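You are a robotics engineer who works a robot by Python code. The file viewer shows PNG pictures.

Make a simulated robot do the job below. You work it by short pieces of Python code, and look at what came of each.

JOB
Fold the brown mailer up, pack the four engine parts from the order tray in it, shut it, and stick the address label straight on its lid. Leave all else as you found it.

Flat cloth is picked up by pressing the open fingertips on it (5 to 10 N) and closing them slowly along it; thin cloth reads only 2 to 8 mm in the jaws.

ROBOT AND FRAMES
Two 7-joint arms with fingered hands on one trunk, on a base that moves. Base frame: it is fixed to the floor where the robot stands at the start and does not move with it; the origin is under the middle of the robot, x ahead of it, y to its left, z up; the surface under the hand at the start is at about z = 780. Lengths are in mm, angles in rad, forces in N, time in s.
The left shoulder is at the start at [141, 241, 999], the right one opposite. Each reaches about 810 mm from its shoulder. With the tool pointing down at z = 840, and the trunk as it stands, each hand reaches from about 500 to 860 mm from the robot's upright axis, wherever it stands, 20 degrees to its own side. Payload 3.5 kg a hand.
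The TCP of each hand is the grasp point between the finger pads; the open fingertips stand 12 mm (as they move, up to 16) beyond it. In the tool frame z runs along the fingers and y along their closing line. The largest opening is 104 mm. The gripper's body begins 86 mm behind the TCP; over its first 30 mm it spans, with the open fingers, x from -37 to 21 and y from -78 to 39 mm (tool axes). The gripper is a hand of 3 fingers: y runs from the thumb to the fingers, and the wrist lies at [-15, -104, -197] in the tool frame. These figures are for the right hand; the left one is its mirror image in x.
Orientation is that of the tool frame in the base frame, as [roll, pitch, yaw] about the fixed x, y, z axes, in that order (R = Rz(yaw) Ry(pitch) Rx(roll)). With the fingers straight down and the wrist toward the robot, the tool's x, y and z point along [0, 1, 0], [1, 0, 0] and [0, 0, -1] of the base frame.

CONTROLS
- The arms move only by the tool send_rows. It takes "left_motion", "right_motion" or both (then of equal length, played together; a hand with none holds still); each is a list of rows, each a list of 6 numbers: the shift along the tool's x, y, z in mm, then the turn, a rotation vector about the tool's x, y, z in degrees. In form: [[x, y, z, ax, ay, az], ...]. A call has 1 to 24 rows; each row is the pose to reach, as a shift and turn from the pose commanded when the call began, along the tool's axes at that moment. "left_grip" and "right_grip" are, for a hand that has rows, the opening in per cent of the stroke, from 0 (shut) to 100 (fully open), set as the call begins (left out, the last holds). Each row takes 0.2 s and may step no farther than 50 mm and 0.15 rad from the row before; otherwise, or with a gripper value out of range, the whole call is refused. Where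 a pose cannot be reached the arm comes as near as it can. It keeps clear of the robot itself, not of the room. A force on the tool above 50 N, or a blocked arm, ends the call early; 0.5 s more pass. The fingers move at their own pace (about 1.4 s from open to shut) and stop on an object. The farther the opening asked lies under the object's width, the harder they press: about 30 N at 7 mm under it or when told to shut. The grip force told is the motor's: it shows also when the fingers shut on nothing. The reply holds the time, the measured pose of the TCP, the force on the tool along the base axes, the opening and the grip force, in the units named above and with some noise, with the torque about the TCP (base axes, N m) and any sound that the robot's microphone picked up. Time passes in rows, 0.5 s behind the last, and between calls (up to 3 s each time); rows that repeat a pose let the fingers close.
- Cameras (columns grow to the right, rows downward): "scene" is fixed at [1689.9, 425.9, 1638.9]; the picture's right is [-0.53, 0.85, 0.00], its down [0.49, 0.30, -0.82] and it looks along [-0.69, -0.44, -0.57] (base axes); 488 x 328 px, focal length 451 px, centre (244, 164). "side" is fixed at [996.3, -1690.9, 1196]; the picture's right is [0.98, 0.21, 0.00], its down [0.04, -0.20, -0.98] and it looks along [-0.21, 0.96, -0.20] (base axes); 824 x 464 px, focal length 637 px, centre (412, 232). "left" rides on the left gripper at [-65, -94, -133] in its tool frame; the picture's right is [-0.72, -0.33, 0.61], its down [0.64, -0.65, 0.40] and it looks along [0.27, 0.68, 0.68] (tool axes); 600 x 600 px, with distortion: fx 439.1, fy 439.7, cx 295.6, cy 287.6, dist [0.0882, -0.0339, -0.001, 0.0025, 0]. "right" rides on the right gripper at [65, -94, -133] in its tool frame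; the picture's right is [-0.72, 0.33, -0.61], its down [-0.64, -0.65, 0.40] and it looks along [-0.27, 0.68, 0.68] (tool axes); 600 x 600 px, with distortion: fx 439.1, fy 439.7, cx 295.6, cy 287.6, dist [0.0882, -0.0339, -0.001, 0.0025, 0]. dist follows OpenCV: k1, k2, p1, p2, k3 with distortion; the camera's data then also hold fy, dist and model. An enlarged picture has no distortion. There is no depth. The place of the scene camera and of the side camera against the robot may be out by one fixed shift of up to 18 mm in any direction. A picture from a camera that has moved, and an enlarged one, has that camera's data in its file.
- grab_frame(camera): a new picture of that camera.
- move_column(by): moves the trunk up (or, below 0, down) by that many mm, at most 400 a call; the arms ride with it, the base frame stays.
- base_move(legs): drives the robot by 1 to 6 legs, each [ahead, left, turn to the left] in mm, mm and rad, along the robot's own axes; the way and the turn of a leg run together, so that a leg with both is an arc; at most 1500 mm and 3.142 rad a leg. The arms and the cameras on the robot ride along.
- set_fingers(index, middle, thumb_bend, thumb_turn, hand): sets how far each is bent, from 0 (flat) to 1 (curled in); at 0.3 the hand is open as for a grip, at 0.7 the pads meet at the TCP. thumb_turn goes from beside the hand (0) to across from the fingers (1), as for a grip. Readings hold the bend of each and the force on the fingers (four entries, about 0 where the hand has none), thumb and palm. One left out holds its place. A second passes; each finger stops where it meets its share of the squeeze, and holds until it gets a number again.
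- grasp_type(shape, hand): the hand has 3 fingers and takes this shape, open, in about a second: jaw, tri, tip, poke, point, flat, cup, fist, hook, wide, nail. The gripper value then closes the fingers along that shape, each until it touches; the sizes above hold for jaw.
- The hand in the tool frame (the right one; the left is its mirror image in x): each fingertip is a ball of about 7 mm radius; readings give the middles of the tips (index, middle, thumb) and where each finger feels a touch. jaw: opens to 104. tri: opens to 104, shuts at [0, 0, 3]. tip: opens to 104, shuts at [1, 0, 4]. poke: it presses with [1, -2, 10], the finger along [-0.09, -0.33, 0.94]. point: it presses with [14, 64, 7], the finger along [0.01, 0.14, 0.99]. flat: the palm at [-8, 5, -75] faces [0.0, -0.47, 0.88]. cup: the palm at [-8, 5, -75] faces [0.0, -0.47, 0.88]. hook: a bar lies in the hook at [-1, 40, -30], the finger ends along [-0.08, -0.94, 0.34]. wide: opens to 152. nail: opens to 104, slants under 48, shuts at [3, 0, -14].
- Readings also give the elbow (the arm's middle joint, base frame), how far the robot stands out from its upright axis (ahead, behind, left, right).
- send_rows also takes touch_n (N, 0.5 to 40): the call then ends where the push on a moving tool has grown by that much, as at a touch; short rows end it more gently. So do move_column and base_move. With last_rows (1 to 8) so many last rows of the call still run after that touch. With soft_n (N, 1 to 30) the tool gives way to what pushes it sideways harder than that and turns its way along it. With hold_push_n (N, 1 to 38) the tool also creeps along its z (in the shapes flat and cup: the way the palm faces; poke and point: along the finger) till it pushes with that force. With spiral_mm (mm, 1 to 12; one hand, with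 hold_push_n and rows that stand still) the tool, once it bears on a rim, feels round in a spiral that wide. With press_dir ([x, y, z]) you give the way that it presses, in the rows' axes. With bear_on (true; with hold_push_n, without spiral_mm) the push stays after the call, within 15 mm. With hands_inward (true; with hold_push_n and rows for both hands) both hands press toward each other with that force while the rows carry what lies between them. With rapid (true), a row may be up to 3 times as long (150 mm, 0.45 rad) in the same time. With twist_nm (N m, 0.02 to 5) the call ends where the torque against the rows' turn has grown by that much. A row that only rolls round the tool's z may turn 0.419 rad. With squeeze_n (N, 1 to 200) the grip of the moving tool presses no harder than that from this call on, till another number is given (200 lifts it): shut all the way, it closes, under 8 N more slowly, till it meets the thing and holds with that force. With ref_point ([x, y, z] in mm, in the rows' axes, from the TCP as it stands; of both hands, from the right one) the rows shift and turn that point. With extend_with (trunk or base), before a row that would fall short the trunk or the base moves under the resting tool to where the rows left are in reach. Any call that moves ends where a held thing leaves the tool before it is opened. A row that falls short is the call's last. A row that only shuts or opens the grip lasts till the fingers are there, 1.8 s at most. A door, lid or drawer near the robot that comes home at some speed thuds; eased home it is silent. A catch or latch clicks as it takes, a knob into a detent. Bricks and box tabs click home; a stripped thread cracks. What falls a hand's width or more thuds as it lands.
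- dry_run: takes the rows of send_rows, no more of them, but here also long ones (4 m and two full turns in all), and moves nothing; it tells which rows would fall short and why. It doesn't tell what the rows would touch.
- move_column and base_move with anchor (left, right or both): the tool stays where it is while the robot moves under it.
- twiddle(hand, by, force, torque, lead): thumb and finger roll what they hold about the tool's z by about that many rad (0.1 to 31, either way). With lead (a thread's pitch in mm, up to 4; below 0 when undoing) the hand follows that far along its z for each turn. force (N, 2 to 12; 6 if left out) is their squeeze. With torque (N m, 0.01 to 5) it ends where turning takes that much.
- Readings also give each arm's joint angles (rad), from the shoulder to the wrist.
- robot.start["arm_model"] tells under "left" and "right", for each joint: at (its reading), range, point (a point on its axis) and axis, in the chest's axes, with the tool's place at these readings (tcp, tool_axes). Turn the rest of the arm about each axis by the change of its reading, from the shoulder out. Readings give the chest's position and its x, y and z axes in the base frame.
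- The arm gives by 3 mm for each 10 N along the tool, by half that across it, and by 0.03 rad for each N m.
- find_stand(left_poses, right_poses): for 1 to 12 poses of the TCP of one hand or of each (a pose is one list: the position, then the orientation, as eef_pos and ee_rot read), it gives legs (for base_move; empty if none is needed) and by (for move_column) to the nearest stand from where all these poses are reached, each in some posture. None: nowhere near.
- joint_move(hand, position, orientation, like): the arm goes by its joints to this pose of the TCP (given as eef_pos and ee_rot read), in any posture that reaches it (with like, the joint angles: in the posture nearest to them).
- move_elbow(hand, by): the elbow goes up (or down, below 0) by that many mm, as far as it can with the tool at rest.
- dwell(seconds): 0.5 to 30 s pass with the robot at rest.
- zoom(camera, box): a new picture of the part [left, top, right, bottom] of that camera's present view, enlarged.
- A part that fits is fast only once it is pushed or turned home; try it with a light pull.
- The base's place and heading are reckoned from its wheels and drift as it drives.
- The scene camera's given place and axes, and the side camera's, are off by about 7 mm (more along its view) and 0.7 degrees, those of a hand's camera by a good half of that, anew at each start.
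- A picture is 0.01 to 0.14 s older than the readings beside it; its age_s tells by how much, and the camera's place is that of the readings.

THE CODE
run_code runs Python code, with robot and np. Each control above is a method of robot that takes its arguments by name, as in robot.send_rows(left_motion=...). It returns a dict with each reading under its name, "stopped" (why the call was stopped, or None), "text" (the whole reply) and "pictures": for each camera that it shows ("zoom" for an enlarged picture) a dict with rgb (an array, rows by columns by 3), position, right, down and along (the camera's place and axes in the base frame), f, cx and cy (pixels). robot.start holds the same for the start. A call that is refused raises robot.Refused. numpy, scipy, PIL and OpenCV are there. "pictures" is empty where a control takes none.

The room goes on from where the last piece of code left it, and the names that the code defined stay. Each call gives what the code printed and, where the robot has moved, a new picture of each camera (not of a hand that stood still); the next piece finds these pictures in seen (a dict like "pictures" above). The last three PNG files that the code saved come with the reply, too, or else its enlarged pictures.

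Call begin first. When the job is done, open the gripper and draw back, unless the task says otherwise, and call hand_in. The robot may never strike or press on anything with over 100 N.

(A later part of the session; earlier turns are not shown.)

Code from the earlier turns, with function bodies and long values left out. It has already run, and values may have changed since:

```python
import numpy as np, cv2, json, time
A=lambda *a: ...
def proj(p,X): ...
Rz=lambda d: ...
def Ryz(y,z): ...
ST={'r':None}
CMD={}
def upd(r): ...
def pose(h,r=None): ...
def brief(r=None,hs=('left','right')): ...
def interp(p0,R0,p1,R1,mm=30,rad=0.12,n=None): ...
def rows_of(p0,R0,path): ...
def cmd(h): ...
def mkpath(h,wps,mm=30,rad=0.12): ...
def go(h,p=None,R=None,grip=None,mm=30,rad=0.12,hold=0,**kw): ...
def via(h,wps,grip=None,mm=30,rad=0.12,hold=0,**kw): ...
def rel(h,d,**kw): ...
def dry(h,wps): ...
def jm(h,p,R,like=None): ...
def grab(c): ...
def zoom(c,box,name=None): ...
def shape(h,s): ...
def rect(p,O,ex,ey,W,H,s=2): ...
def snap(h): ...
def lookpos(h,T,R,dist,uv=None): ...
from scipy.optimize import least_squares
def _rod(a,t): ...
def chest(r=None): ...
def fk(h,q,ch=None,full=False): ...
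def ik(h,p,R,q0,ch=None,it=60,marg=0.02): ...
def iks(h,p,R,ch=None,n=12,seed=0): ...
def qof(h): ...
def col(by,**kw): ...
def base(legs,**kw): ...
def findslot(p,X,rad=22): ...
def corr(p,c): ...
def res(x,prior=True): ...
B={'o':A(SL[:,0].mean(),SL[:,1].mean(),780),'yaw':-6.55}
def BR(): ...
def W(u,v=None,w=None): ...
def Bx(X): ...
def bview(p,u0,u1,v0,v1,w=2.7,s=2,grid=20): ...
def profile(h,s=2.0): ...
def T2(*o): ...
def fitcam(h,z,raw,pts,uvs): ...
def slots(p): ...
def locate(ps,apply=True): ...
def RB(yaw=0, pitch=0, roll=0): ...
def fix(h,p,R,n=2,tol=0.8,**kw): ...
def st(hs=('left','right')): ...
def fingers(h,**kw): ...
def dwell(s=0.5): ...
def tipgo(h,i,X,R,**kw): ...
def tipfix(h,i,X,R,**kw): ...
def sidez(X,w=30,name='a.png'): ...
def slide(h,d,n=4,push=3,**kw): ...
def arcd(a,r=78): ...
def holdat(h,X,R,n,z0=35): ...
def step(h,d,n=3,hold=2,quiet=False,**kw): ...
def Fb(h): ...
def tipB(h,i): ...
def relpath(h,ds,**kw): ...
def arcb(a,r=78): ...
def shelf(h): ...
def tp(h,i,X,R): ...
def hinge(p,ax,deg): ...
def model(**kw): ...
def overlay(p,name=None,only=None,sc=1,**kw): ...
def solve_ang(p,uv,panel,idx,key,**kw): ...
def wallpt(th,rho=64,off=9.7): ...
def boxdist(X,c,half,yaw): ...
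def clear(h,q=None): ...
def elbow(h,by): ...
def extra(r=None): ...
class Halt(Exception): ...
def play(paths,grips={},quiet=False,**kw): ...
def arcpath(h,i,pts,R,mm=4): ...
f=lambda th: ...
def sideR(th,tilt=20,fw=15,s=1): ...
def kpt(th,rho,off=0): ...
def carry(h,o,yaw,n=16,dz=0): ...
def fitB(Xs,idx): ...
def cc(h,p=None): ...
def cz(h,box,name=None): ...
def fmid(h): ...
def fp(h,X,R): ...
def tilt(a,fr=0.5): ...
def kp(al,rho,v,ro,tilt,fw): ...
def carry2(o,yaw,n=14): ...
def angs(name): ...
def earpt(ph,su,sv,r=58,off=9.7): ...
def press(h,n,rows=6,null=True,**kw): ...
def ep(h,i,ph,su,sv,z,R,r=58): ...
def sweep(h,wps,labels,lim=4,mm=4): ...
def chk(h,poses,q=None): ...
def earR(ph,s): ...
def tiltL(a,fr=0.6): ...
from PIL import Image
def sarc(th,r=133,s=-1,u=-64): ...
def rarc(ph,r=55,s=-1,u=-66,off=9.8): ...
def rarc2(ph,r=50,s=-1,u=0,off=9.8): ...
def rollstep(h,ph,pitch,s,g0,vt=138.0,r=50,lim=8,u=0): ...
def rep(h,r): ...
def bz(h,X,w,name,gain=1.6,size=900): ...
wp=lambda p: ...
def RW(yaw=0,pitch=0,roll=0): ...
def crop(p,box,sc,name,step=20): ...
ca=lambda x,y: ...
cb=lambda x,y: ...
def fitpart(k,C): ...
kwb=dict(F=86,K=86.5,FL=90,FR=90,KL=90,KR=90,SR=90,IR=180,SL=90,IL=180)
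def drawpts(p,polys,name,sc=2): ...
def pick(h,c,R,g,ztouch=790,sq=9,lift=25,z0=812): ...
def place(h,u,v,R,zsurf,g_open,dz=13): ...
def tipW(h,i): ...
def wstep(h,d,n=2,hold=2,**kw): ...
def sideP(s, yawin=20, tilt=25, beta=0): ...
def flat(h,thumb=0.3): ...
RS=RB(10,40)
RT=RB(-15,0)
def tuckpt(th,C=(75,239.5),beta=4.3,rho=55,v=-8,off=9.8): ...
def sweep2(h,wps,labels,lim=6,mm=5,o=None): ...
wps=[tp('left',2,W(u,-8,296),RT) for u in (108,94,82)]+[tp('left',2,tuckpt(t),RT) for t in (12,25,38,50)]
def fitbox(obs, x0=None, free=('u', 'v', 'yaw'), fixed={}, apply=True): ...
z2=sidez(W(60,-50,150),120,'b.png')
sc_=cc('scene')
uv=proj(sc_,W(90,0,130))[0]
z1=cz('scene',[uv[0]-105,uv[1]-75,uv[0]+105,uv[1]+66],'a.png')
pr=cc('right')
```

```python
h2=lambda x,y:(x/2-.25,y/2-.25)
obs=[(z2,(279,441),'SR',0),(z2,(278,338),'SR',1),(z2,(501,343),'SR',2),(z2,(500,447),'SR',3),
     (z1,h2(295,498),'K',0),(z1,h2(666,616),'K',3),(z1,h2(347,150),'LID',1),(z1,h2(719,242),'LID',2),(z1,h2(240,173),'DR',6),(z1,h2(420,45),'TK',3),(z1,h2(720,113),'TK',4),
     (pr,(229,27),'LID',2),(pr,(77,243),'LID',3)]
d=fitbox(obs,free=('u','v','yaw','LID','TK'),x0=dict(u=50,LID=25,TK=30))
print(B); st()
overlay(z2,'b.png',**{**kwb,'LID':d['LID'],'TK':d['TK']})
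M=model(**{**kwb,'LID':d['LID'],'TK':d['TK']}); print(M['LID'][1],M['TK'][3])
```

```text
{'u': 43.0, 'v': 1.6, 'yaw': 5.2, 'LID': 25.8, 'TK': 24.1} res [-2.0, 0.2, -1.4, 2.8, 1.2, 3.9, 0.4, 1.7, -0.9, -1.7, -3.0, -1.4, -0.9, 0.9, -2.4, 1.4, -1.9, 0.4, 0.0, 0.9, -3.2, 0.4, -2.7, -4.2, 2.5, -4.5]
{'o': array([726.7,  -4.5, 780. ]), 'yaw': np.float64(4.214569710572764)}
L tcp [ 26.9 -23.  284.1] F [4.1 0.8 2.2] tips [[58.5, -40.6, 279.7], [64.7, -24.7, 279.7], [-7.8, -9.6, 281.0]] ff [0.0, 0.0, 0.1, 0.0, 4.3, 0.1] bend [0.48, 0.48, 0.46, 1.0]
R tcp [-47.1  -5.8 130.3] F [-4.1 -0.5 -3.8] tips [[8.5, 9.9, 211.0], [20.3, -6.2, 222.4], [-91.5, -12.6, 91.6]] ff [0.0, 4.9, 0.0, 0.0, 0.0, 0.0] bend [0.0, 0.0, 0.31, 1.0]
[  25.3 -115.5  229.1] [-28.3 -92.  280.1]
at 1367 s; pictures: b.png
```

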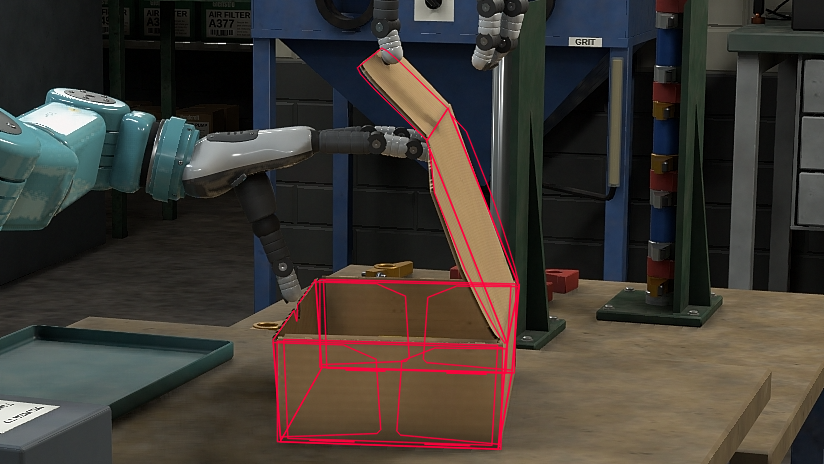

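```python
for i in range(2):
    r=fingers('right',thumb_turn=0.0,thumb_bend=0.3); print(r['right_fingertips'],r['right_bend'],r['right_finger forces'])
    if r['right_bend'][3]<0.05: break
CMD.clear()
MT=A(-11.2,106.3,-19.5)
def supp(u,z,pitch,v=-6,yaw=5): R=RB(yaw,pitch); return (W(u,v,z)-R@MT,R)
chk('right',[supp(23.5,208,62)])
ok=sweep2('right',[supp(23.3,211,47),supp(23.5,208,55),supp(24,206,62)],[47,55,62],lim=8,mm=5)
st()
z2=sidez(W(0,-50,170),130,'b.png'); overlay(z2,'b.png',**{**kwb,'LID':25.8,'TK':24})
```

```text
[[10.9, 95.4, -24.9], [-19.8, 112.6, -29.3], [52.8, -59.4, -9.1]] [0.0, 0.0, 0.32, 0.67] [0.1, 4.4, 0.1, 0.0, 0.1, 0.0]
[[10.8, 97.0, -25.2], [-21.2, 110.9, -26.2], [91.7, -47.4, -41.0]] [0.0, 0.0, 0.22, 0.31] [0.1, 2.9, 0.0, 0.0, 0.0, 0.0]
  err 0.1 q [1.14, 0.25, -1.76, 1.64, -0.84, -1.41, 1.86] marg 0.6 {'table': 57, 'tray': 25, 'disp': 60, 'board': 184}
47 [-0.7  0.5  0.7] [0.0, 0.3, 0.0, 0.0, 0.0, 0.1] | other [0.5 0.6 0.5] [0.1, 0.0, 0.1, 0.0, 1.1, 0.1]
55 [-0.1 -0.5 -0.3] [0.1, 0.1, 0.0, 0.0, 0.0, 0.1] | other [ 0.3 -0.1  0.3] [0.1, 0.0, 0.0, 0.1, 1.2, 0.0]
CLEARANCE right {'table': 54, 'tray': 22, 'disp': 60, 'board': 187}
62 [-0.4 -0.3  0.1] [0.0, 0.0, 0.0, 0.0, 0.0, 0.0] | other [0.6 0.2 0.2] [0.0, 0.0, 0.0, 0.0, 1.0, 0.0]
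L tcp [ 26.8 -22.5 282.6] F [0.6 0.2 0.2] tips [[58.4, -40.2, 278.1], [64.6, -24.3, 278.1], [-6.9, -10.2, 279.8]] ff [0.0, 0.0, 0.0, 0.0, 1.0, 0.0] bend [0.48, 0.48, 0.48, 1.0]
R tcp [ -9.3   3.3 101.6] F [-0.4 -0.3  0.1] tips [[13.0, 15.5, 198.4], [24.3, -4.3, 205.4], [-102.2, 103.3, 115.7]] ff [0.0, 0.0, 0.0, 0.0, 0.0, 0.0] bend [0.0, 0.0, 0.29, 0.01]
at 1373 s; pictures: scene, right, left, side, b.png
```

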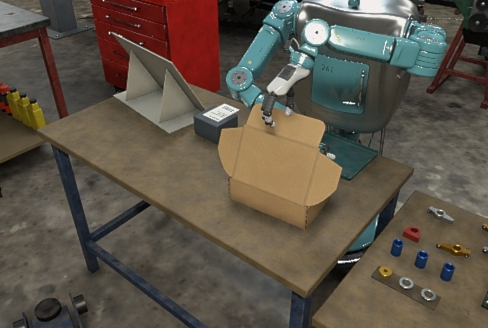

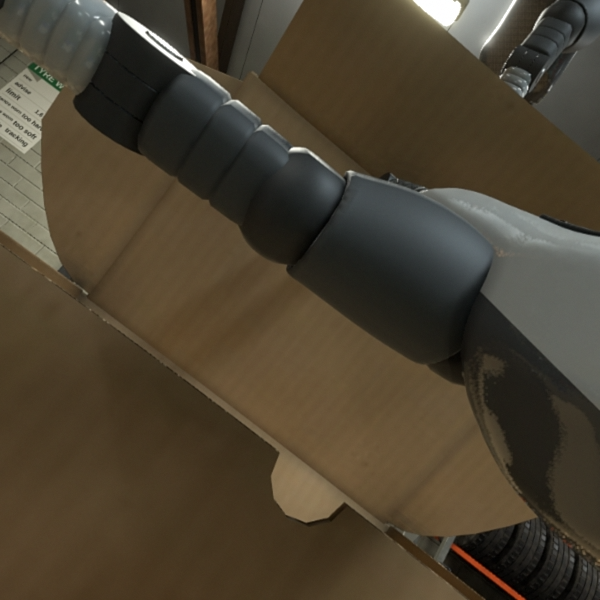

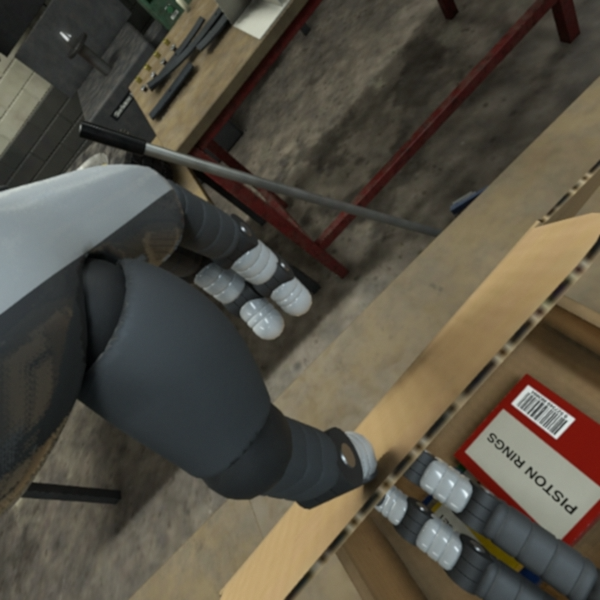

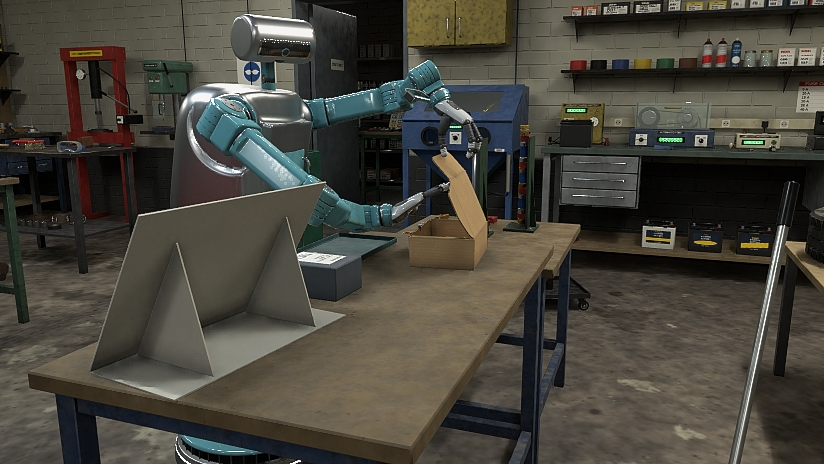

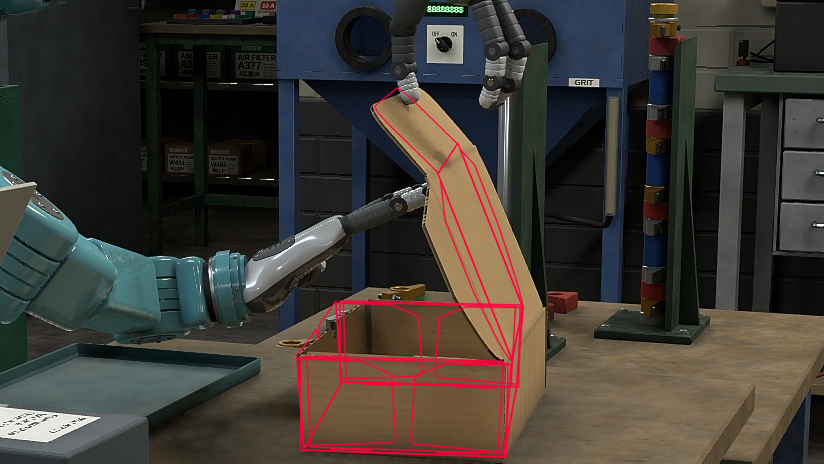

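```python
def views(Xs=None,Xc=None):
    global z1,z2
    z2=sidez(W(10,-50,140) if Xs is None else Xs,120,'b.png')
    sc_=cc('scene'); uv=proj(sc_,W(40,0,120) if Xc is None else Xc)[0]
    z1=cz('scene',[uv[0]-105,uv[1]-75,uv[0]+105,uv[1]+66],'a.png'); Image.fromarray(z1['rgb']).resize((976,656)).save('a.png')
views()
```

```text
at 1373 s; pictures: b.png, a.png
```

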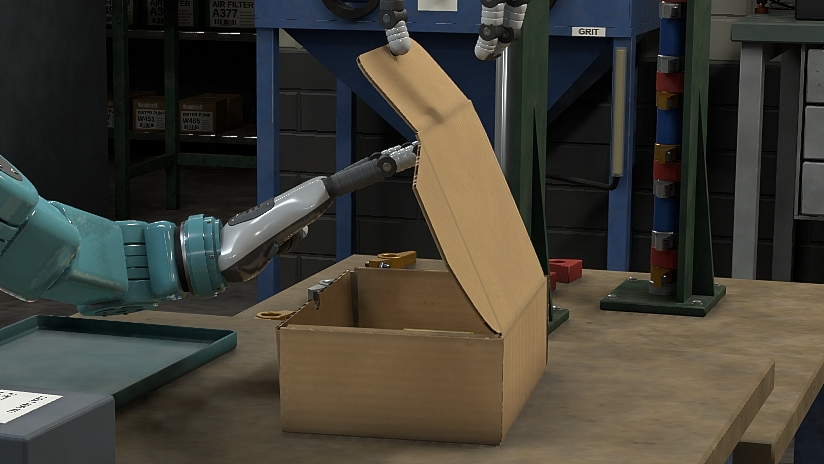

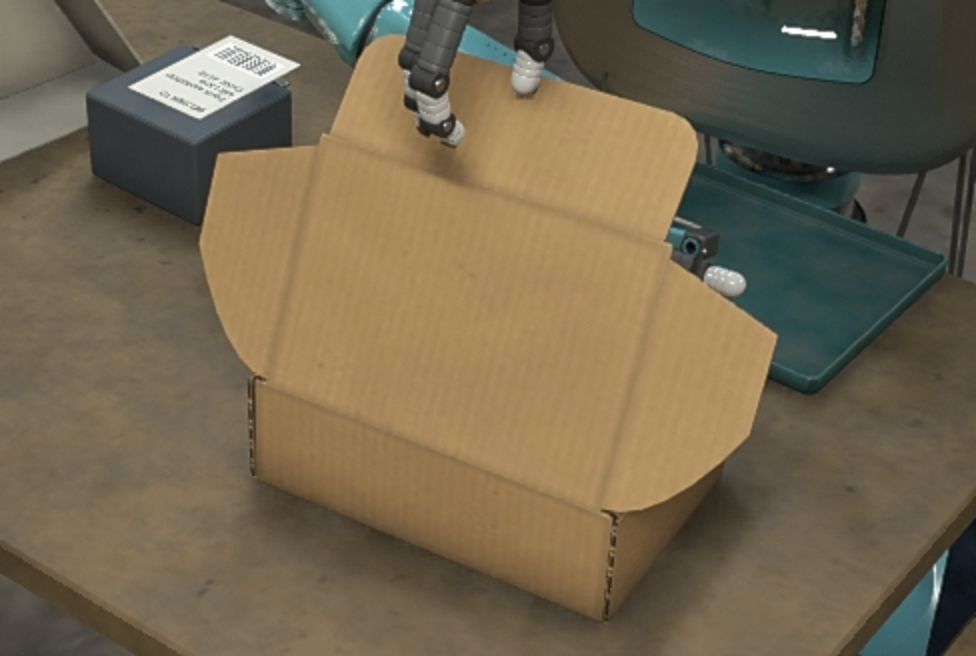

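```python
obs=[(z2,(281,431),'SR',0),(z2,(280,328),'SR',1),(z2,(503,337),'SR',2),(z2,(501,443),'SR',3),(z2,(470,100),'LID',2),(z2,(417,135),'LID',1),(z2,(547,277),'K',2),
     (z1,h2(254,478),'K',0),(z1,h2(604,621),'K',3),(z1,h2(321,134),'LID',1),(z1,h2(672,245),'LID',2),(z1,h2(217,154),'DR',6),(z1,h2(396,35),'TK',3),(z1,h2(680,116),'TK',4)]
d=fitbox(obs,free=('u','v','yaw','LID','TK'),x0=dict(u=10,LID=28,TK=20))
print(B); st()
M=model(**{**kwb,'LID':d['LID'],'TK':d['TK']}); print(M['LID'][1],M['TK'][3])
```

```text
{'u': 11.2, 'v': -8.6, 'yaw': -5.5, 'LID': 28.3, 'TK': 17.2} res [-1.4, -0.2, -0.8, 2.5, -0.3, 4.3, -0.1, 0.9, -1.1, 2.2, 2.4, 0.9, 1.5, 0.9, 2.2, -0.4, 0.9, -1.2, 0.2, 2.1, -0.1, 1.9, -0.2, 0.5, 1.1, -0.4, -0.3, -0.8]
{'o': array([738.5, -12.3, 780. ]), 'yaw': np.float64(-1.2854302894272358)}
L tcp [ 16.9 -12.4 282.6] F [0.6 0.2 0.2] tips [[50.0, -26.9, 278.1], [54.7, -10.5, 278.1], [-17.9, -3.4, 279.8]] ff [0.0, 0.0, 0.0, 0.0, 1.0, 0.0] bend [0.48, 0.48, 0.48, 1.0]
R tcp [-21.5   9.9 101.6] F [-0.4 -0.3  0.1] tips [[-0.5, 24.1, 198.4], [12.6, 5.6, 205.4], [-123.6, 100.5, 115.7]] ff [0.0, 0.0, 0.0, 0.0, 0.0, 0.0] bend [0.0, 0.0, 0.29, 0.01]
[  18.8 -115.5  226.3] [-30.7 -92.  281.3]
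at 1373 s; pictures: none, as the robot has not moved
```

```python
go('right',*supp(18,205.5,62,v=0,yaw=8),mm=3,quiet=True); fix('right',*supp(18.5,205.5,62,v=0,yaw=8),n=1)
RT=RB(-12,4)
go('left',grip=62,hold=2,quiet=True)
tk=lambda t,rho=60: tuckpt(t,C=(18.8,226.3),beta=24.8,rho=rho,v=0)
ths=[24,32,40,48,56]
ok=sweep2('left',[tp('left',2,tk(t,62),RB(-12,4+t*0.08)) for t in ths],ths,lim=7,mm=4)
st(); views()
```

```text
CLEARANCE right {'table': 54, 'tray': 22, 'disp': 62, 'board': 193}
CLEARANCE right {'table': 53, 'tray': 21, 'disp': 61, 'board': 191}
24 [0.6 0.  2.9] [0.1, 0.0, 0.0, 0.1, 2.2, 0.0] | other [-1.5  1.2 -0.4] [0.1, 1.8, 0.0, 0.0, 0.0, 0.0]
32 [ 2.4 -0.1  2.1] [0.0, 0.0, 0.0, 0.1, 3.6, 0.0] | other [-3.7  1.4 -1. ] [0.0, 4.0, 0.0, 0.0, 0.0, 0.0]
40 [ 3.1 -0.7  1. ] [0.0, 0.0, 0.0, 0.1, 3.1, 0.0] | other [-2.4  1.7 -2.2] [0.0, 5.3, 0.1, 0.0, 0.0, 0.1]
48 [ 1.5 -1.2  2.8] [0.0, 0.1, 0.0, 0.0, 3.0, 0.0] | other [-1.4  1.4 -2.9] [0.1, 2.5, 0.0, 0.0, 0.0, 0.0]
56 [-0.   1.   3.6] [0.0, 0.0, 0.0, 0.0, 3.6, 0.0] | other [-1.5  0.5 -2.9] [0.1, 3.4, 0.0, 0.0, 0.1, 0.0]
L tcp [  1.2  -7.9 254.9] F [-0.   1.   3.6] tips [[37.1, -22.4, 256.9], [41.9, -6.0, 257.2], [-36.8, 0.6, 246.0]] ff [0.0, 0.0, 0.0, 0.0, 3.6, 0.0] bend [0.45, 0.45, 0.45, 0.99]
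R tcp [-12.6   6.1 101.1] F [-1.5  0.5 -2.9] tips [[9.5, 21.2, 197.7], [21.5, 3.8, 204.8], [-111.3, 100.2, 116.1]] ff [0.1, 3.4, 0.0, 0.0, 0.1, 0.0] bend [0.0, 0.0, 0.29, 0.01]
at 1383 s; pictures: scene, right, left, side, b.png, a.png
```

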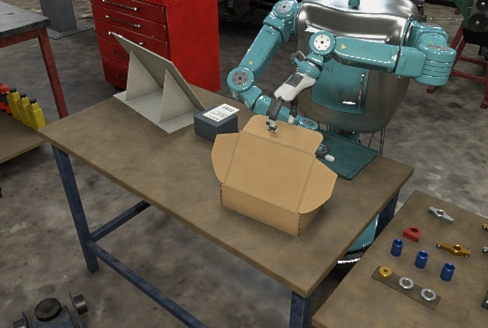

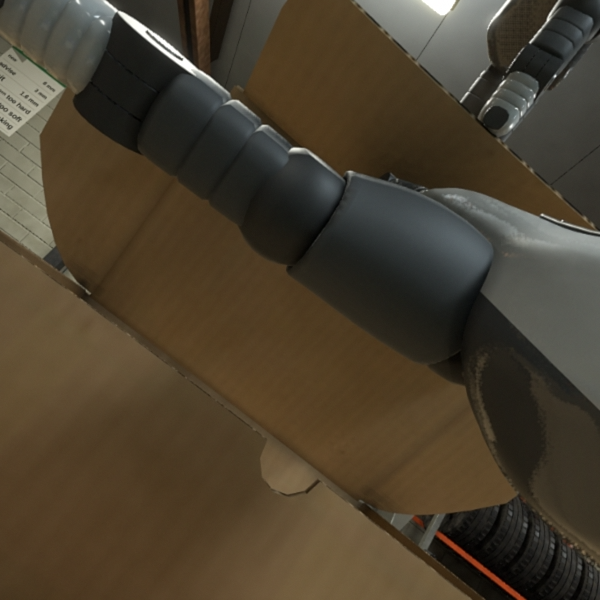

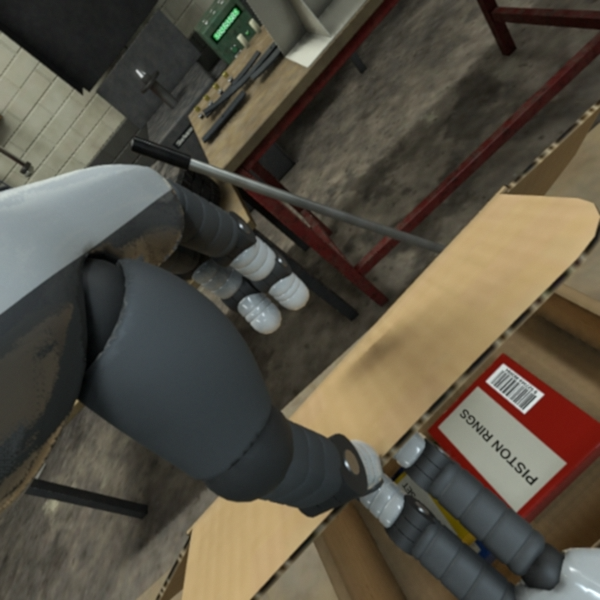

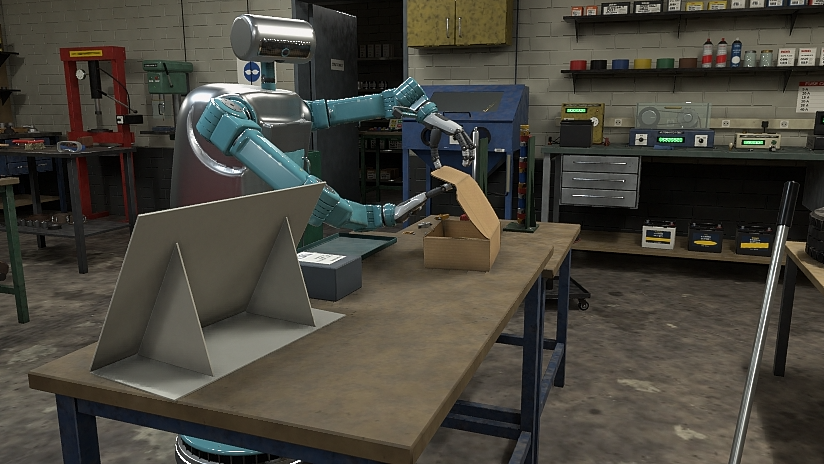

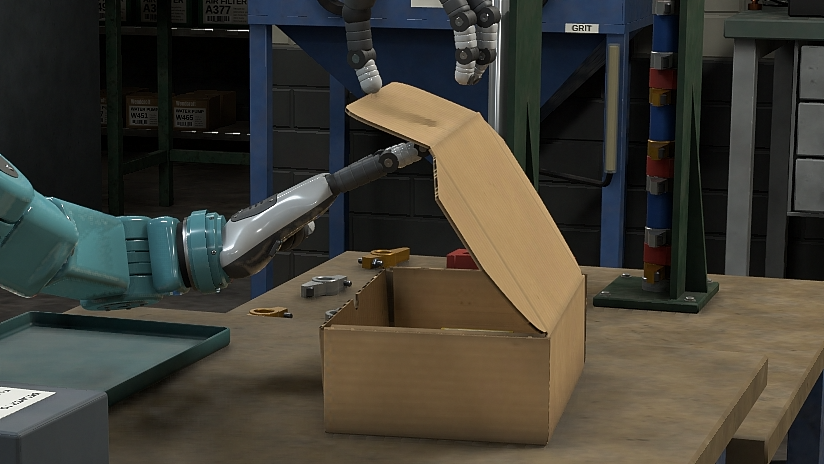

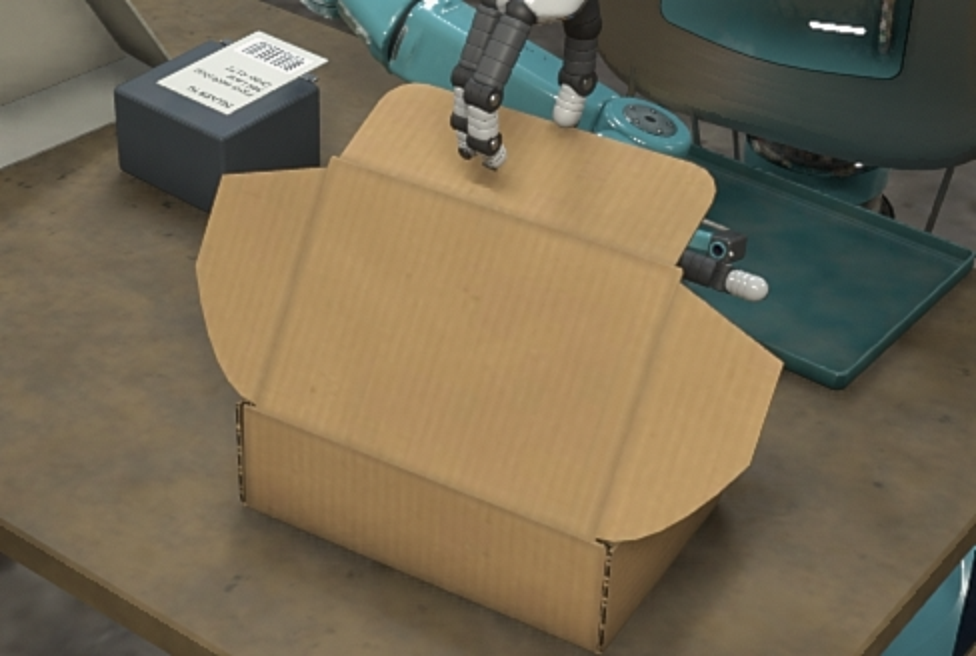

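```python
obs=[(z2,(325,432),'SR',0),(z2,(324,328),'SR',1),(z2,(549,338),'SR',2),(z2,(547,445),'SR',3),(z2,(480,114),'LID',2),(z2,(431,148),'LID',1),(z2,(586,276),'K',2),
     (z1,h2(243,505),'K',0),(z1,h2(600,653),'K',3),(z1,h2(331,157),'LID',1),(z1,h2(682,268),'LID',2),(z1,h2(221,175),'DR',6),(z1,h2(410,84),'TK',3),(z1,h2(700,166),'TK',4)]
d=fitbox(obs,free=('u','v','yaw','LID','TK'),x0=dict(u=30,LID=38,TK=38))
print(B); st()
M=model(**{**kwb,'LID':d['LID'],'TK':d['TK']}); print(M['LID'][1],M['TK'][3])
def lidC(beta): b=np.radians(beta); return A(86.8-162*np.sin(b),79.2+162*np.cos(b))
def pinch3(beta,th,rho=58,sb=48,v=0,yaw=0,gap=0,C=None):
    C=lidC(beta) if C is None else C; b=np.radians(beta); t=np.radians(beta+th)
    T=C+rho*A(-np.sin(t),np.cos(t))+9.8*A(np.cos(t),np.sin(t)); F=C-sb*A(-np.sin(b),np.cos(b))+(9.8+gap)*A(np.cos(b),np.sin(b))
    D=F-T; dist=np.linalg.norm(D); pitch=np.degrees(np.arctan2(D[1],D[0]))+0.5; R=RB(yaw,pitch); mid=(T+F)/2
    return W(mid[0],v,mid[1])-R@A(0,0,3.5),R,(dist-15)/1.04,pitch
be=d['LID']-3.5
for th in (d['TK'],60,80,100):
    p,R,g,pi=pinch3(be,th); print(th,Bx(p),round(g),round(pi)); chk('left',[(p,R)])
```

```text
{'u': 38.5, 'v': -3.8, 'yaw': 0.5, 'LID': 37.4, 'TK': 33.2} res [-2.5, -0.1, -1.4, 2.7, 0.4, 3.3, 0.1, -0.3, -0.6, 0.8, 3.6, 2.9, 0.1, 1.0, 2.3, -0.3, 0.3, -1.8, -1.0, 2.5, -1.1, 2.9, -0.4, 1.5, 5.1, -0.3, -1.9, -0.9]
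{'o': array([776.9, -16.9, 780. ]), 'yaw': np.float64(-0.7854302894272358)}
L tcp [-37.4  -3.8 254.9] F [-0.   1.   3.6] tips [[-1.5, -18.6, 256.9], [3.3, -2.2, 257.2], [-75.3, 5.1, 246.0]] ff [0.0, 0.0, 0.0, 0.0, 3.6, 0.0] bend [0.45, 0.45, 0.45, 0.99]
R tcp [-51.1  10.3 101.1] F [-1.5  0.5 -2.9] tips [[-28.8, 25.2, 197.7], [-16.9, 7.8, 204.8], [-148.9, 105.3, 116.1]] ff [0.1, 3.4, 0.0, 0.0, 0.1, 0.0] bend [0.0, 0.0, 0.29, 0.01]
[  -3.6 -115.5  213.7] [-71.8 -92.  242.5]
33.2 [ -8.8   0.  215.1] 89 -37
  err 32.0 q [1.87, -0.31, -1.53, 0.06, 1.58, -1.67, 0.38] marg 0.03 {'table': 309, 'tray': 300, 'disp': 424, 'board': 546}
60 [-14.   -0.  202.6] 83 -23
  err 0.1 q [1.85, -0.01, -1.53, 0.77, 1.44, -1.49, 0.79] marg 0.39 {'table': 302, 'tray': 299, 'disp': 407, 'board': 530}
80 [-13.9  -0.  192.6] 76 -12
  err 0.0 q [1.82, 0.14, -1.55, 1.14, 1.25, -1.39, 1.04] marg 0.54 {'table': 288, 'tray': 299, 'disp': 389, 'board': 522}
100 [-10.4  -0.  183.4] 66 0
  err 0.0 q [1.79, 0.22, -1.59, 1.38, 1.01, -1.34, 1.24] marg 0.62 {'table': 270, 'tray': 281, 'disp': 371, 'board': 515}
at 1383 s; pictures: none, as the robot has not moved
```

```python
T0=tipB('left',2); print(T0)
p,R,g,pi=pinch3(33.9,33,rho=66,sb=36,v=5); print(Bx(p),g,pi); chk('left',[(p,R)])
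# step the grip and the pitch, keeping the thumb where it is
def thumbpose(h,X,R,g):
    t=A(0,-(15+1.04*g)/2,3.0); return (W(*X)-R@t,R)
ok=True
for gg,pi,yw,dT in [(68,2,-9,(1,0,0.3)),(74,-5,-6,(2,0,0.6)),(80,-12,-3,(3.5,0,1)),(85,-18,0,(5,0,1.5)),(85,-23,0,(6,0,2))]:
    go('left',*thumbpose('left',T0+A(dT),RB(yw,pi),gg),grip=gg,mm=4,rad=0.04,quiet=True)
    print(gg,pi,tipB('left',2),tipB('left',0),Fb('left'),ST['r']['left_finger forces'],ST['r']['right_finger forces'])
    if max(ST['r']['left_finger forces'][:2])>0.8 or ST['r']['left_finger forces'][4]>7: break
views()
```

```text
[-75.3   5.1 246. ]
[-15.9   5.  221.8] 85.30470092051246 -34.38777608765758
  err 16.1 q [1.89, -0.3, -1.54, 0.08, 1.58, -1.65, 0.39] marg 0.04 {'table': 318, 'tray': 301, 'disp': 428, 'board': 546}
68 2 [-75.5   3.9 246.5] [  9.  -14.  248.6] [ 1.5 -0.9  3.5] [0.0, 0.0, 0.1, 0.0, 3.2, 0.0] [0.2, 3.6, 0.0, 0.0, 0.0, 0.0]
74 -5 [-74.8   5.2 247.1] [ 16.4 -11.3 237.3] [-0.2 -0.   1. ] [1.0, 0.1, 0.0, 0.1, 0.0, 0.0] [0.0, 0.0, 0.0, 0.1, 0.0, 0.1]
at 1385 s; pictures: scene, left, side, b.png, a.png
```

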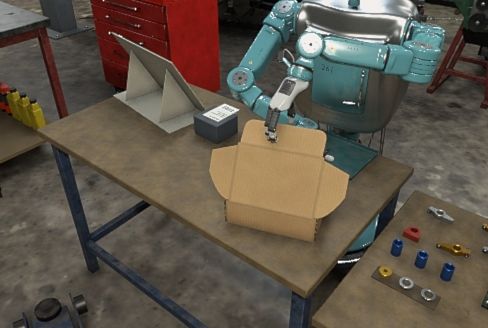

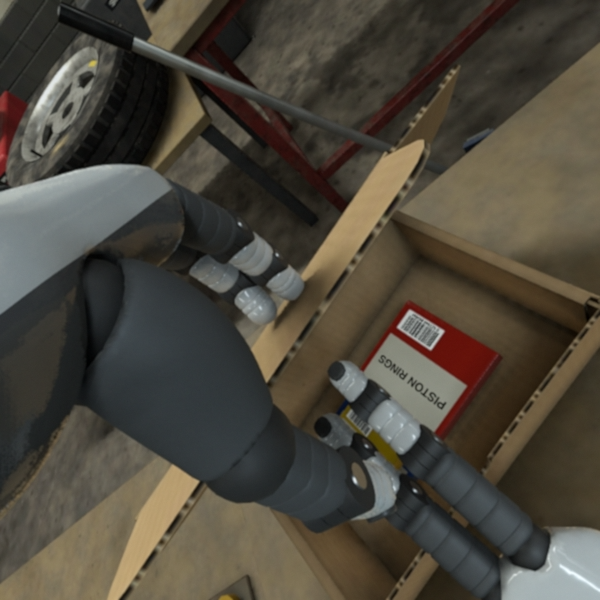

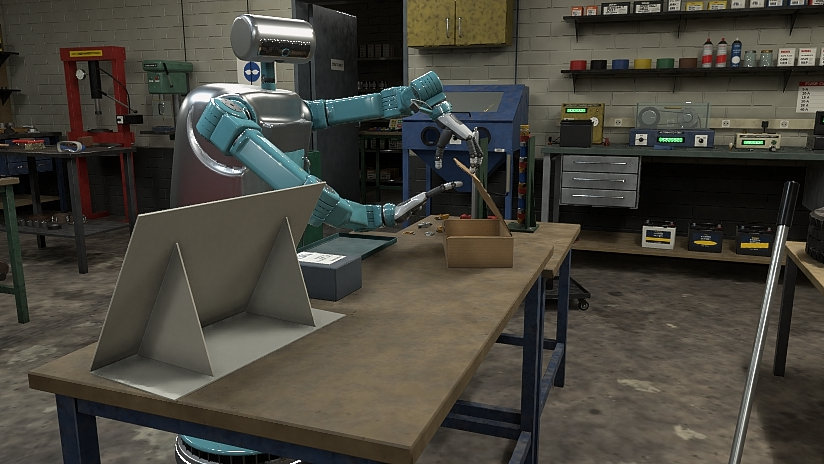

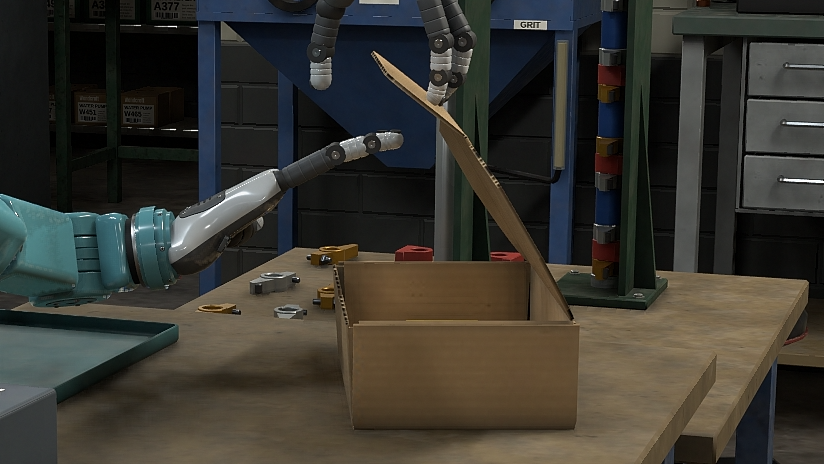

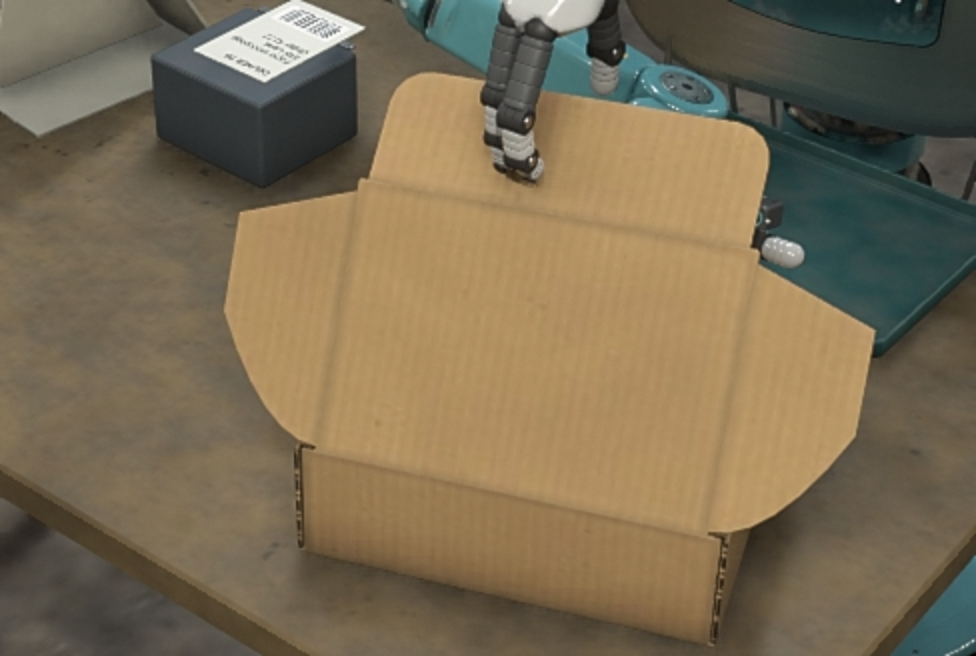

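```python
p,R=pose('left')
via('left',[(p+A(15,0,15),RB(-8,0)),(p+A(32,0,40),RB(-12,3)),(p+A(35,0,85),RB(-15,5))],mm=6,quiet=True)
st(('left',))
p,R=pose('right')
go('right',p+A(-25,-10,30),RB(10,50),mm=12,quiet=True)
go('left',A(690,170,1120),RB(-35,5),quiet=True)
go('left',A(650,220,1000),RB(-50,5),quiet=True)
go('right',A(650,-60,960),RB(15,20),quiet=True)
shape('right','jaw'); go('right',grip=45,hold=6,quiet=True)
go('right',A(660,-40,925),RB(12,5),quiet=True)
views(A(800,-60,900),A(830,-15,890))
pl=cc('left');pr=cc('right')
```

```text
L tcp [  6.5  -1.3 330.6] F [-0.2  0.4  0. ] tips [[49.1, -18.9, 330.6], [53.7, -2.6, 329.9], [-38.7, 11.5, 324.0]] ff [0.1, 0.0, 0.1, 0.0, 0.0, 0.0] bend [0.4, 0.41, 0.4, 0.99]
at 1400 s; pictures: scene, right, left, side, b.png, a.png
```

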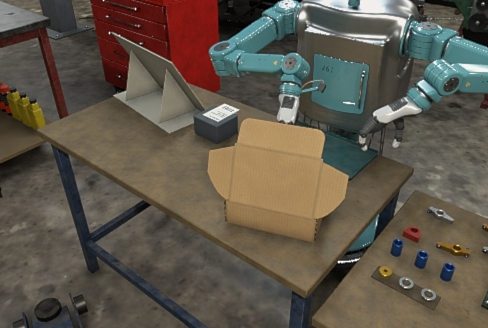

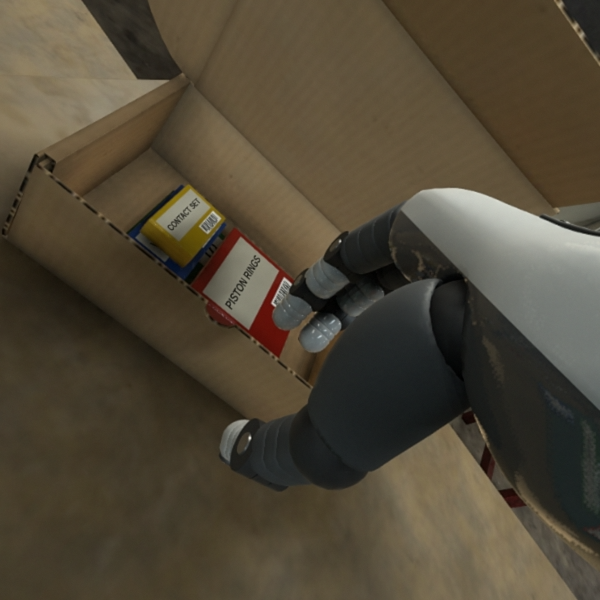

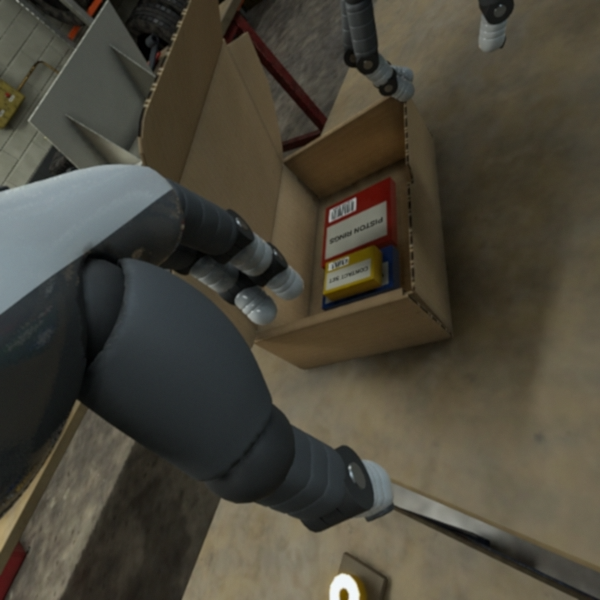

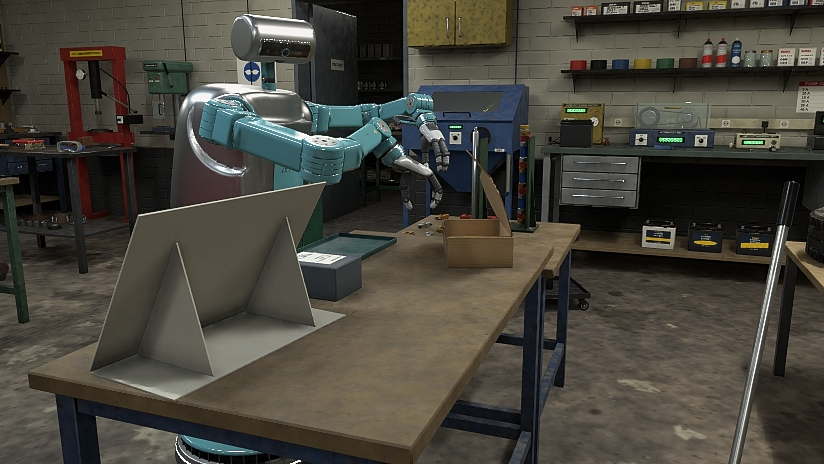

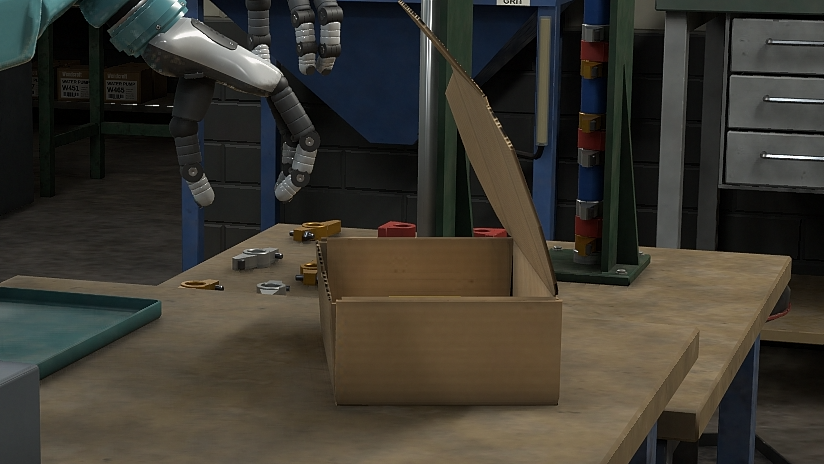

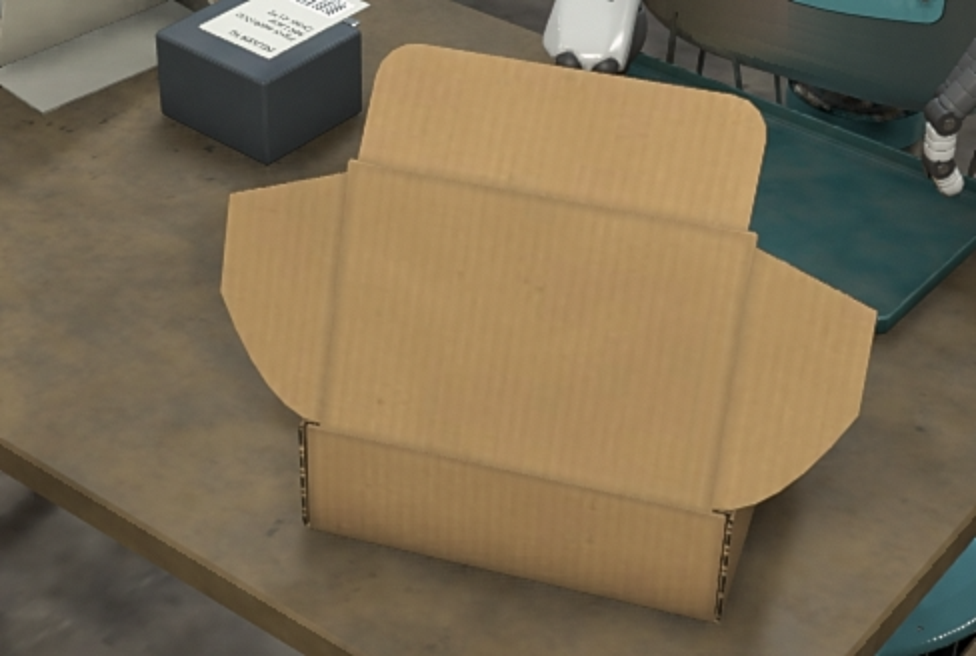

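```python
obs=[(z2,(336,404),'SR',0),(z2,(336,301),'SR',1),(z2,(561,301),'SR',2),(z2,(559,405),'SR',3),
     (z1,h2(306,527),'K',0),(z1,h2(718,621),'K',3),(z1,h2(350,160),'LID',1),(z1,h2(757,233),'LID',2),(z1,h2(230,194),'DR',6),(z1,h2(412,44),'TK',3),(z1,h2(740,97),'TK',4),
     (pl,(450,338),'SL',0),(pl,(303,368),'SL',3),(pr,(3,235),'SL',0),(pr,(37,153),'F',5)]
d=fitbox(obs,free=('u','v','yaw','LID','TK'),x0=dict(u=40,yaw=14,LID=25,TK=10))
print(B)
overlay(pr,'a.png',sc=2,**{**kwb,'LID':d['LID'],'TK':d['TK']})
chk('right',[(W(-85,-35,125),RB(0,8)),(W(-85,-35,50),RB(0,8))])
```

```text
{'u': 29.9, 'v': 27.3, 'yaw': 12.5, 'LID': 29.1, 'TK': 12.3} res [-0.9, 0.8, 0.0, 2.6, 2.2, 2.5, 1.1, -0.1, -0.8, -0.8, -5.1, 0.4, 0.3, 1.0, -2.3, 2.2, 0.6, -1.2, 1.9, -1.1, -1.8, -0.5, 1.9, 1.9, -2.2, 4.5, -2.9, -3.5, -0.5, 4.7]
{'o': array([807.2,  10. , 780. ]), 'yaw': np.float64(11.714569710572764)}
  err 0.2 q [1.45, 0.32, -1.39, 1.67, 0.6, -1.31, 1.14] marg 0.7 {'table': 202, 'tray': 199, 'disp': 158, 'board': 182}
  err 0.1 q [1.33, 0.31, -1.47, 1.58, 0.46, -1.18, 1.19] marg 0.71 {'table': 127, 'tray': 136, 'disp': 121, 'board': 178}
at 1400 s; pictures: a.png
```

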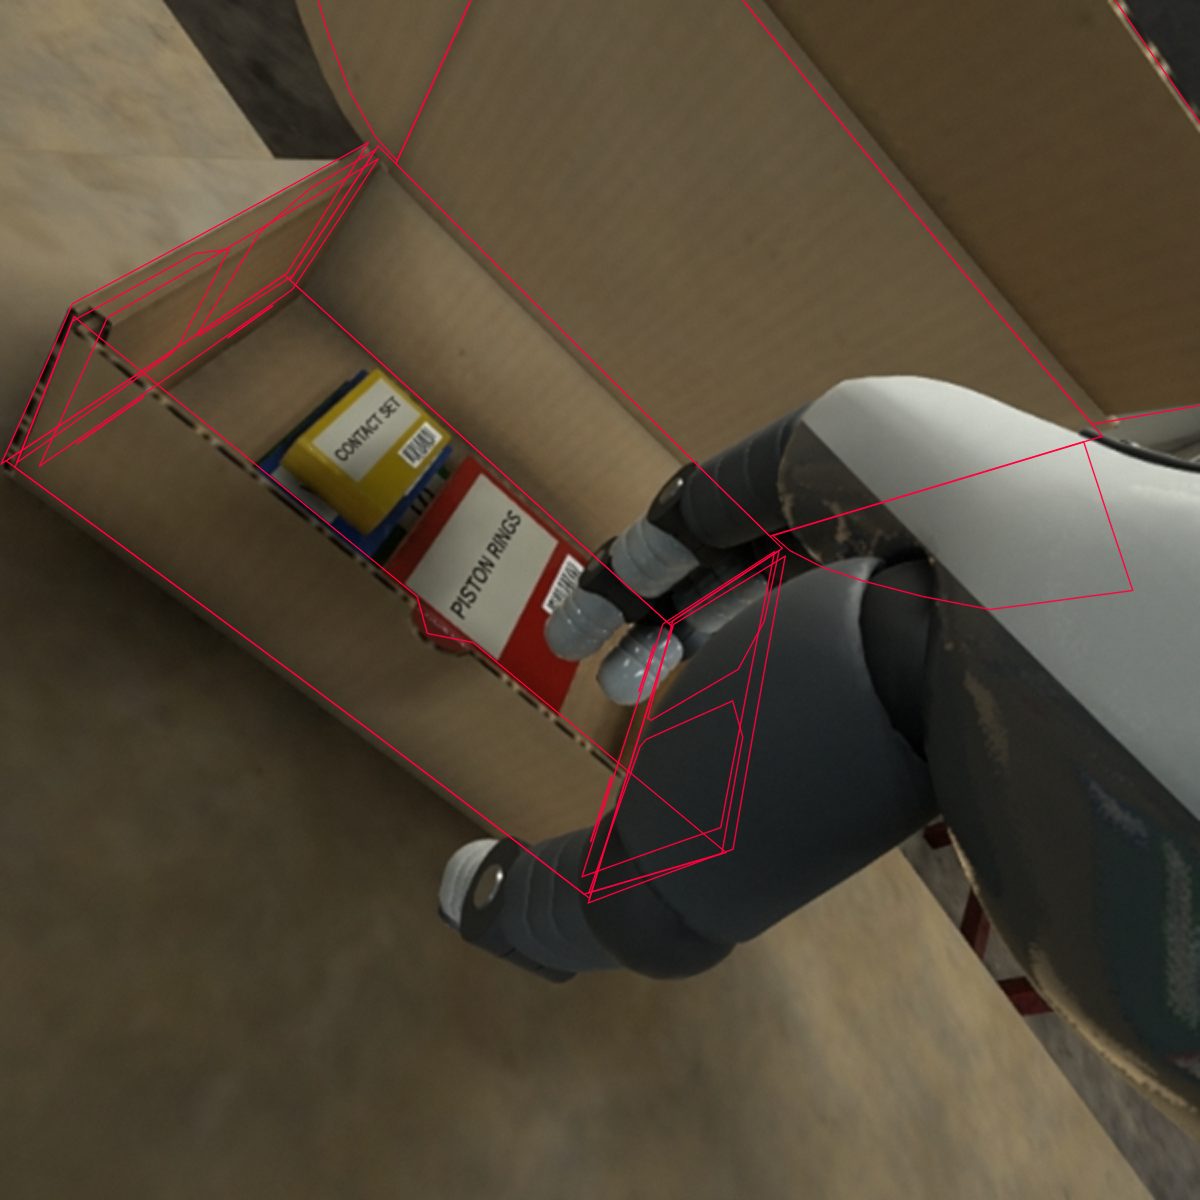

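```python
LIDs=d['LID']; TKs=d['TK']
Rq=RB(0,-3)
go('right',W(-88,0,112),Rq,grip=28,quiet=True); fix('right',W(-87,0,100),Rq)
go('right',W(-85.5,0,50),Rq,mm=8,quiet=True); st(('right',))
r=upd(robot.send_rows(right_motion=[[0]*6]*5,right_grip=0,squeeze_n=16)); rep('right',r); CMD.clear()
p0,R0=pose('right'); pb=Bx(p0); Rb_=BR().T@R0
def moved(o,yaw): return (A(o[0],o[1],780)+Rz(yaw)@pb, Rz(yaw)@Rb_)
o0=B['o'].copy(); y0=B['yaw']; o1=A(684,-7,780); y1=-2.0
via('right',[moved(o0+(o1-o0)*f,y0+(y1-y0)*min(1,f*1.3)) for f in (0.25,0.5,0.75,1)],mm=7,rad=0.04,hold=2)
B['o']=o1; B['yaw']=y1
pl=cc('left'); overlay(pl,'a.png',sc=2,**{**kwb,'LID':LIDs,'TK':TKs})
```

```text
R tcp [-88.1   1.1  49.7] F [ 0.9 -0.9  0.8] tips [[-67.4, 7.3, 44.4], [-66.2, -9.6, 44.1], [-111.6, 1.2, 48.2]] ff [0.1, 0.0, 0.0, 0.0, 0.0, 0.0] bend [0.59, 0.59, 0.59, 1.0]
None 0.1 15.9 [8.9, 7.5, 0.1, 0.1, 16.8, 0.0] [[5.8, 0.8, 3.7], [-9.9, 1.9, 4.9], [0.0, -1.7, 1.5]] [-0.9  0.1 -0.3] [-82.1   6.3  46.4] [-95.    0.6  46.5] []
R tcp [-208.7   30.1   50. ] F [1.3 1.  0.3] tips [[-201.6, 33.9, 46.7], [-205.8, 17.6, 45.5], [-215.4, 32.7, 47.4]] ff [9.4, 7.0, 0.0, 0.1, 15.8, 0.0] bend [0.7, 0.7, 0.7, 1.0]
at 1411 s; pictures: scene, right, side, a.png
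```

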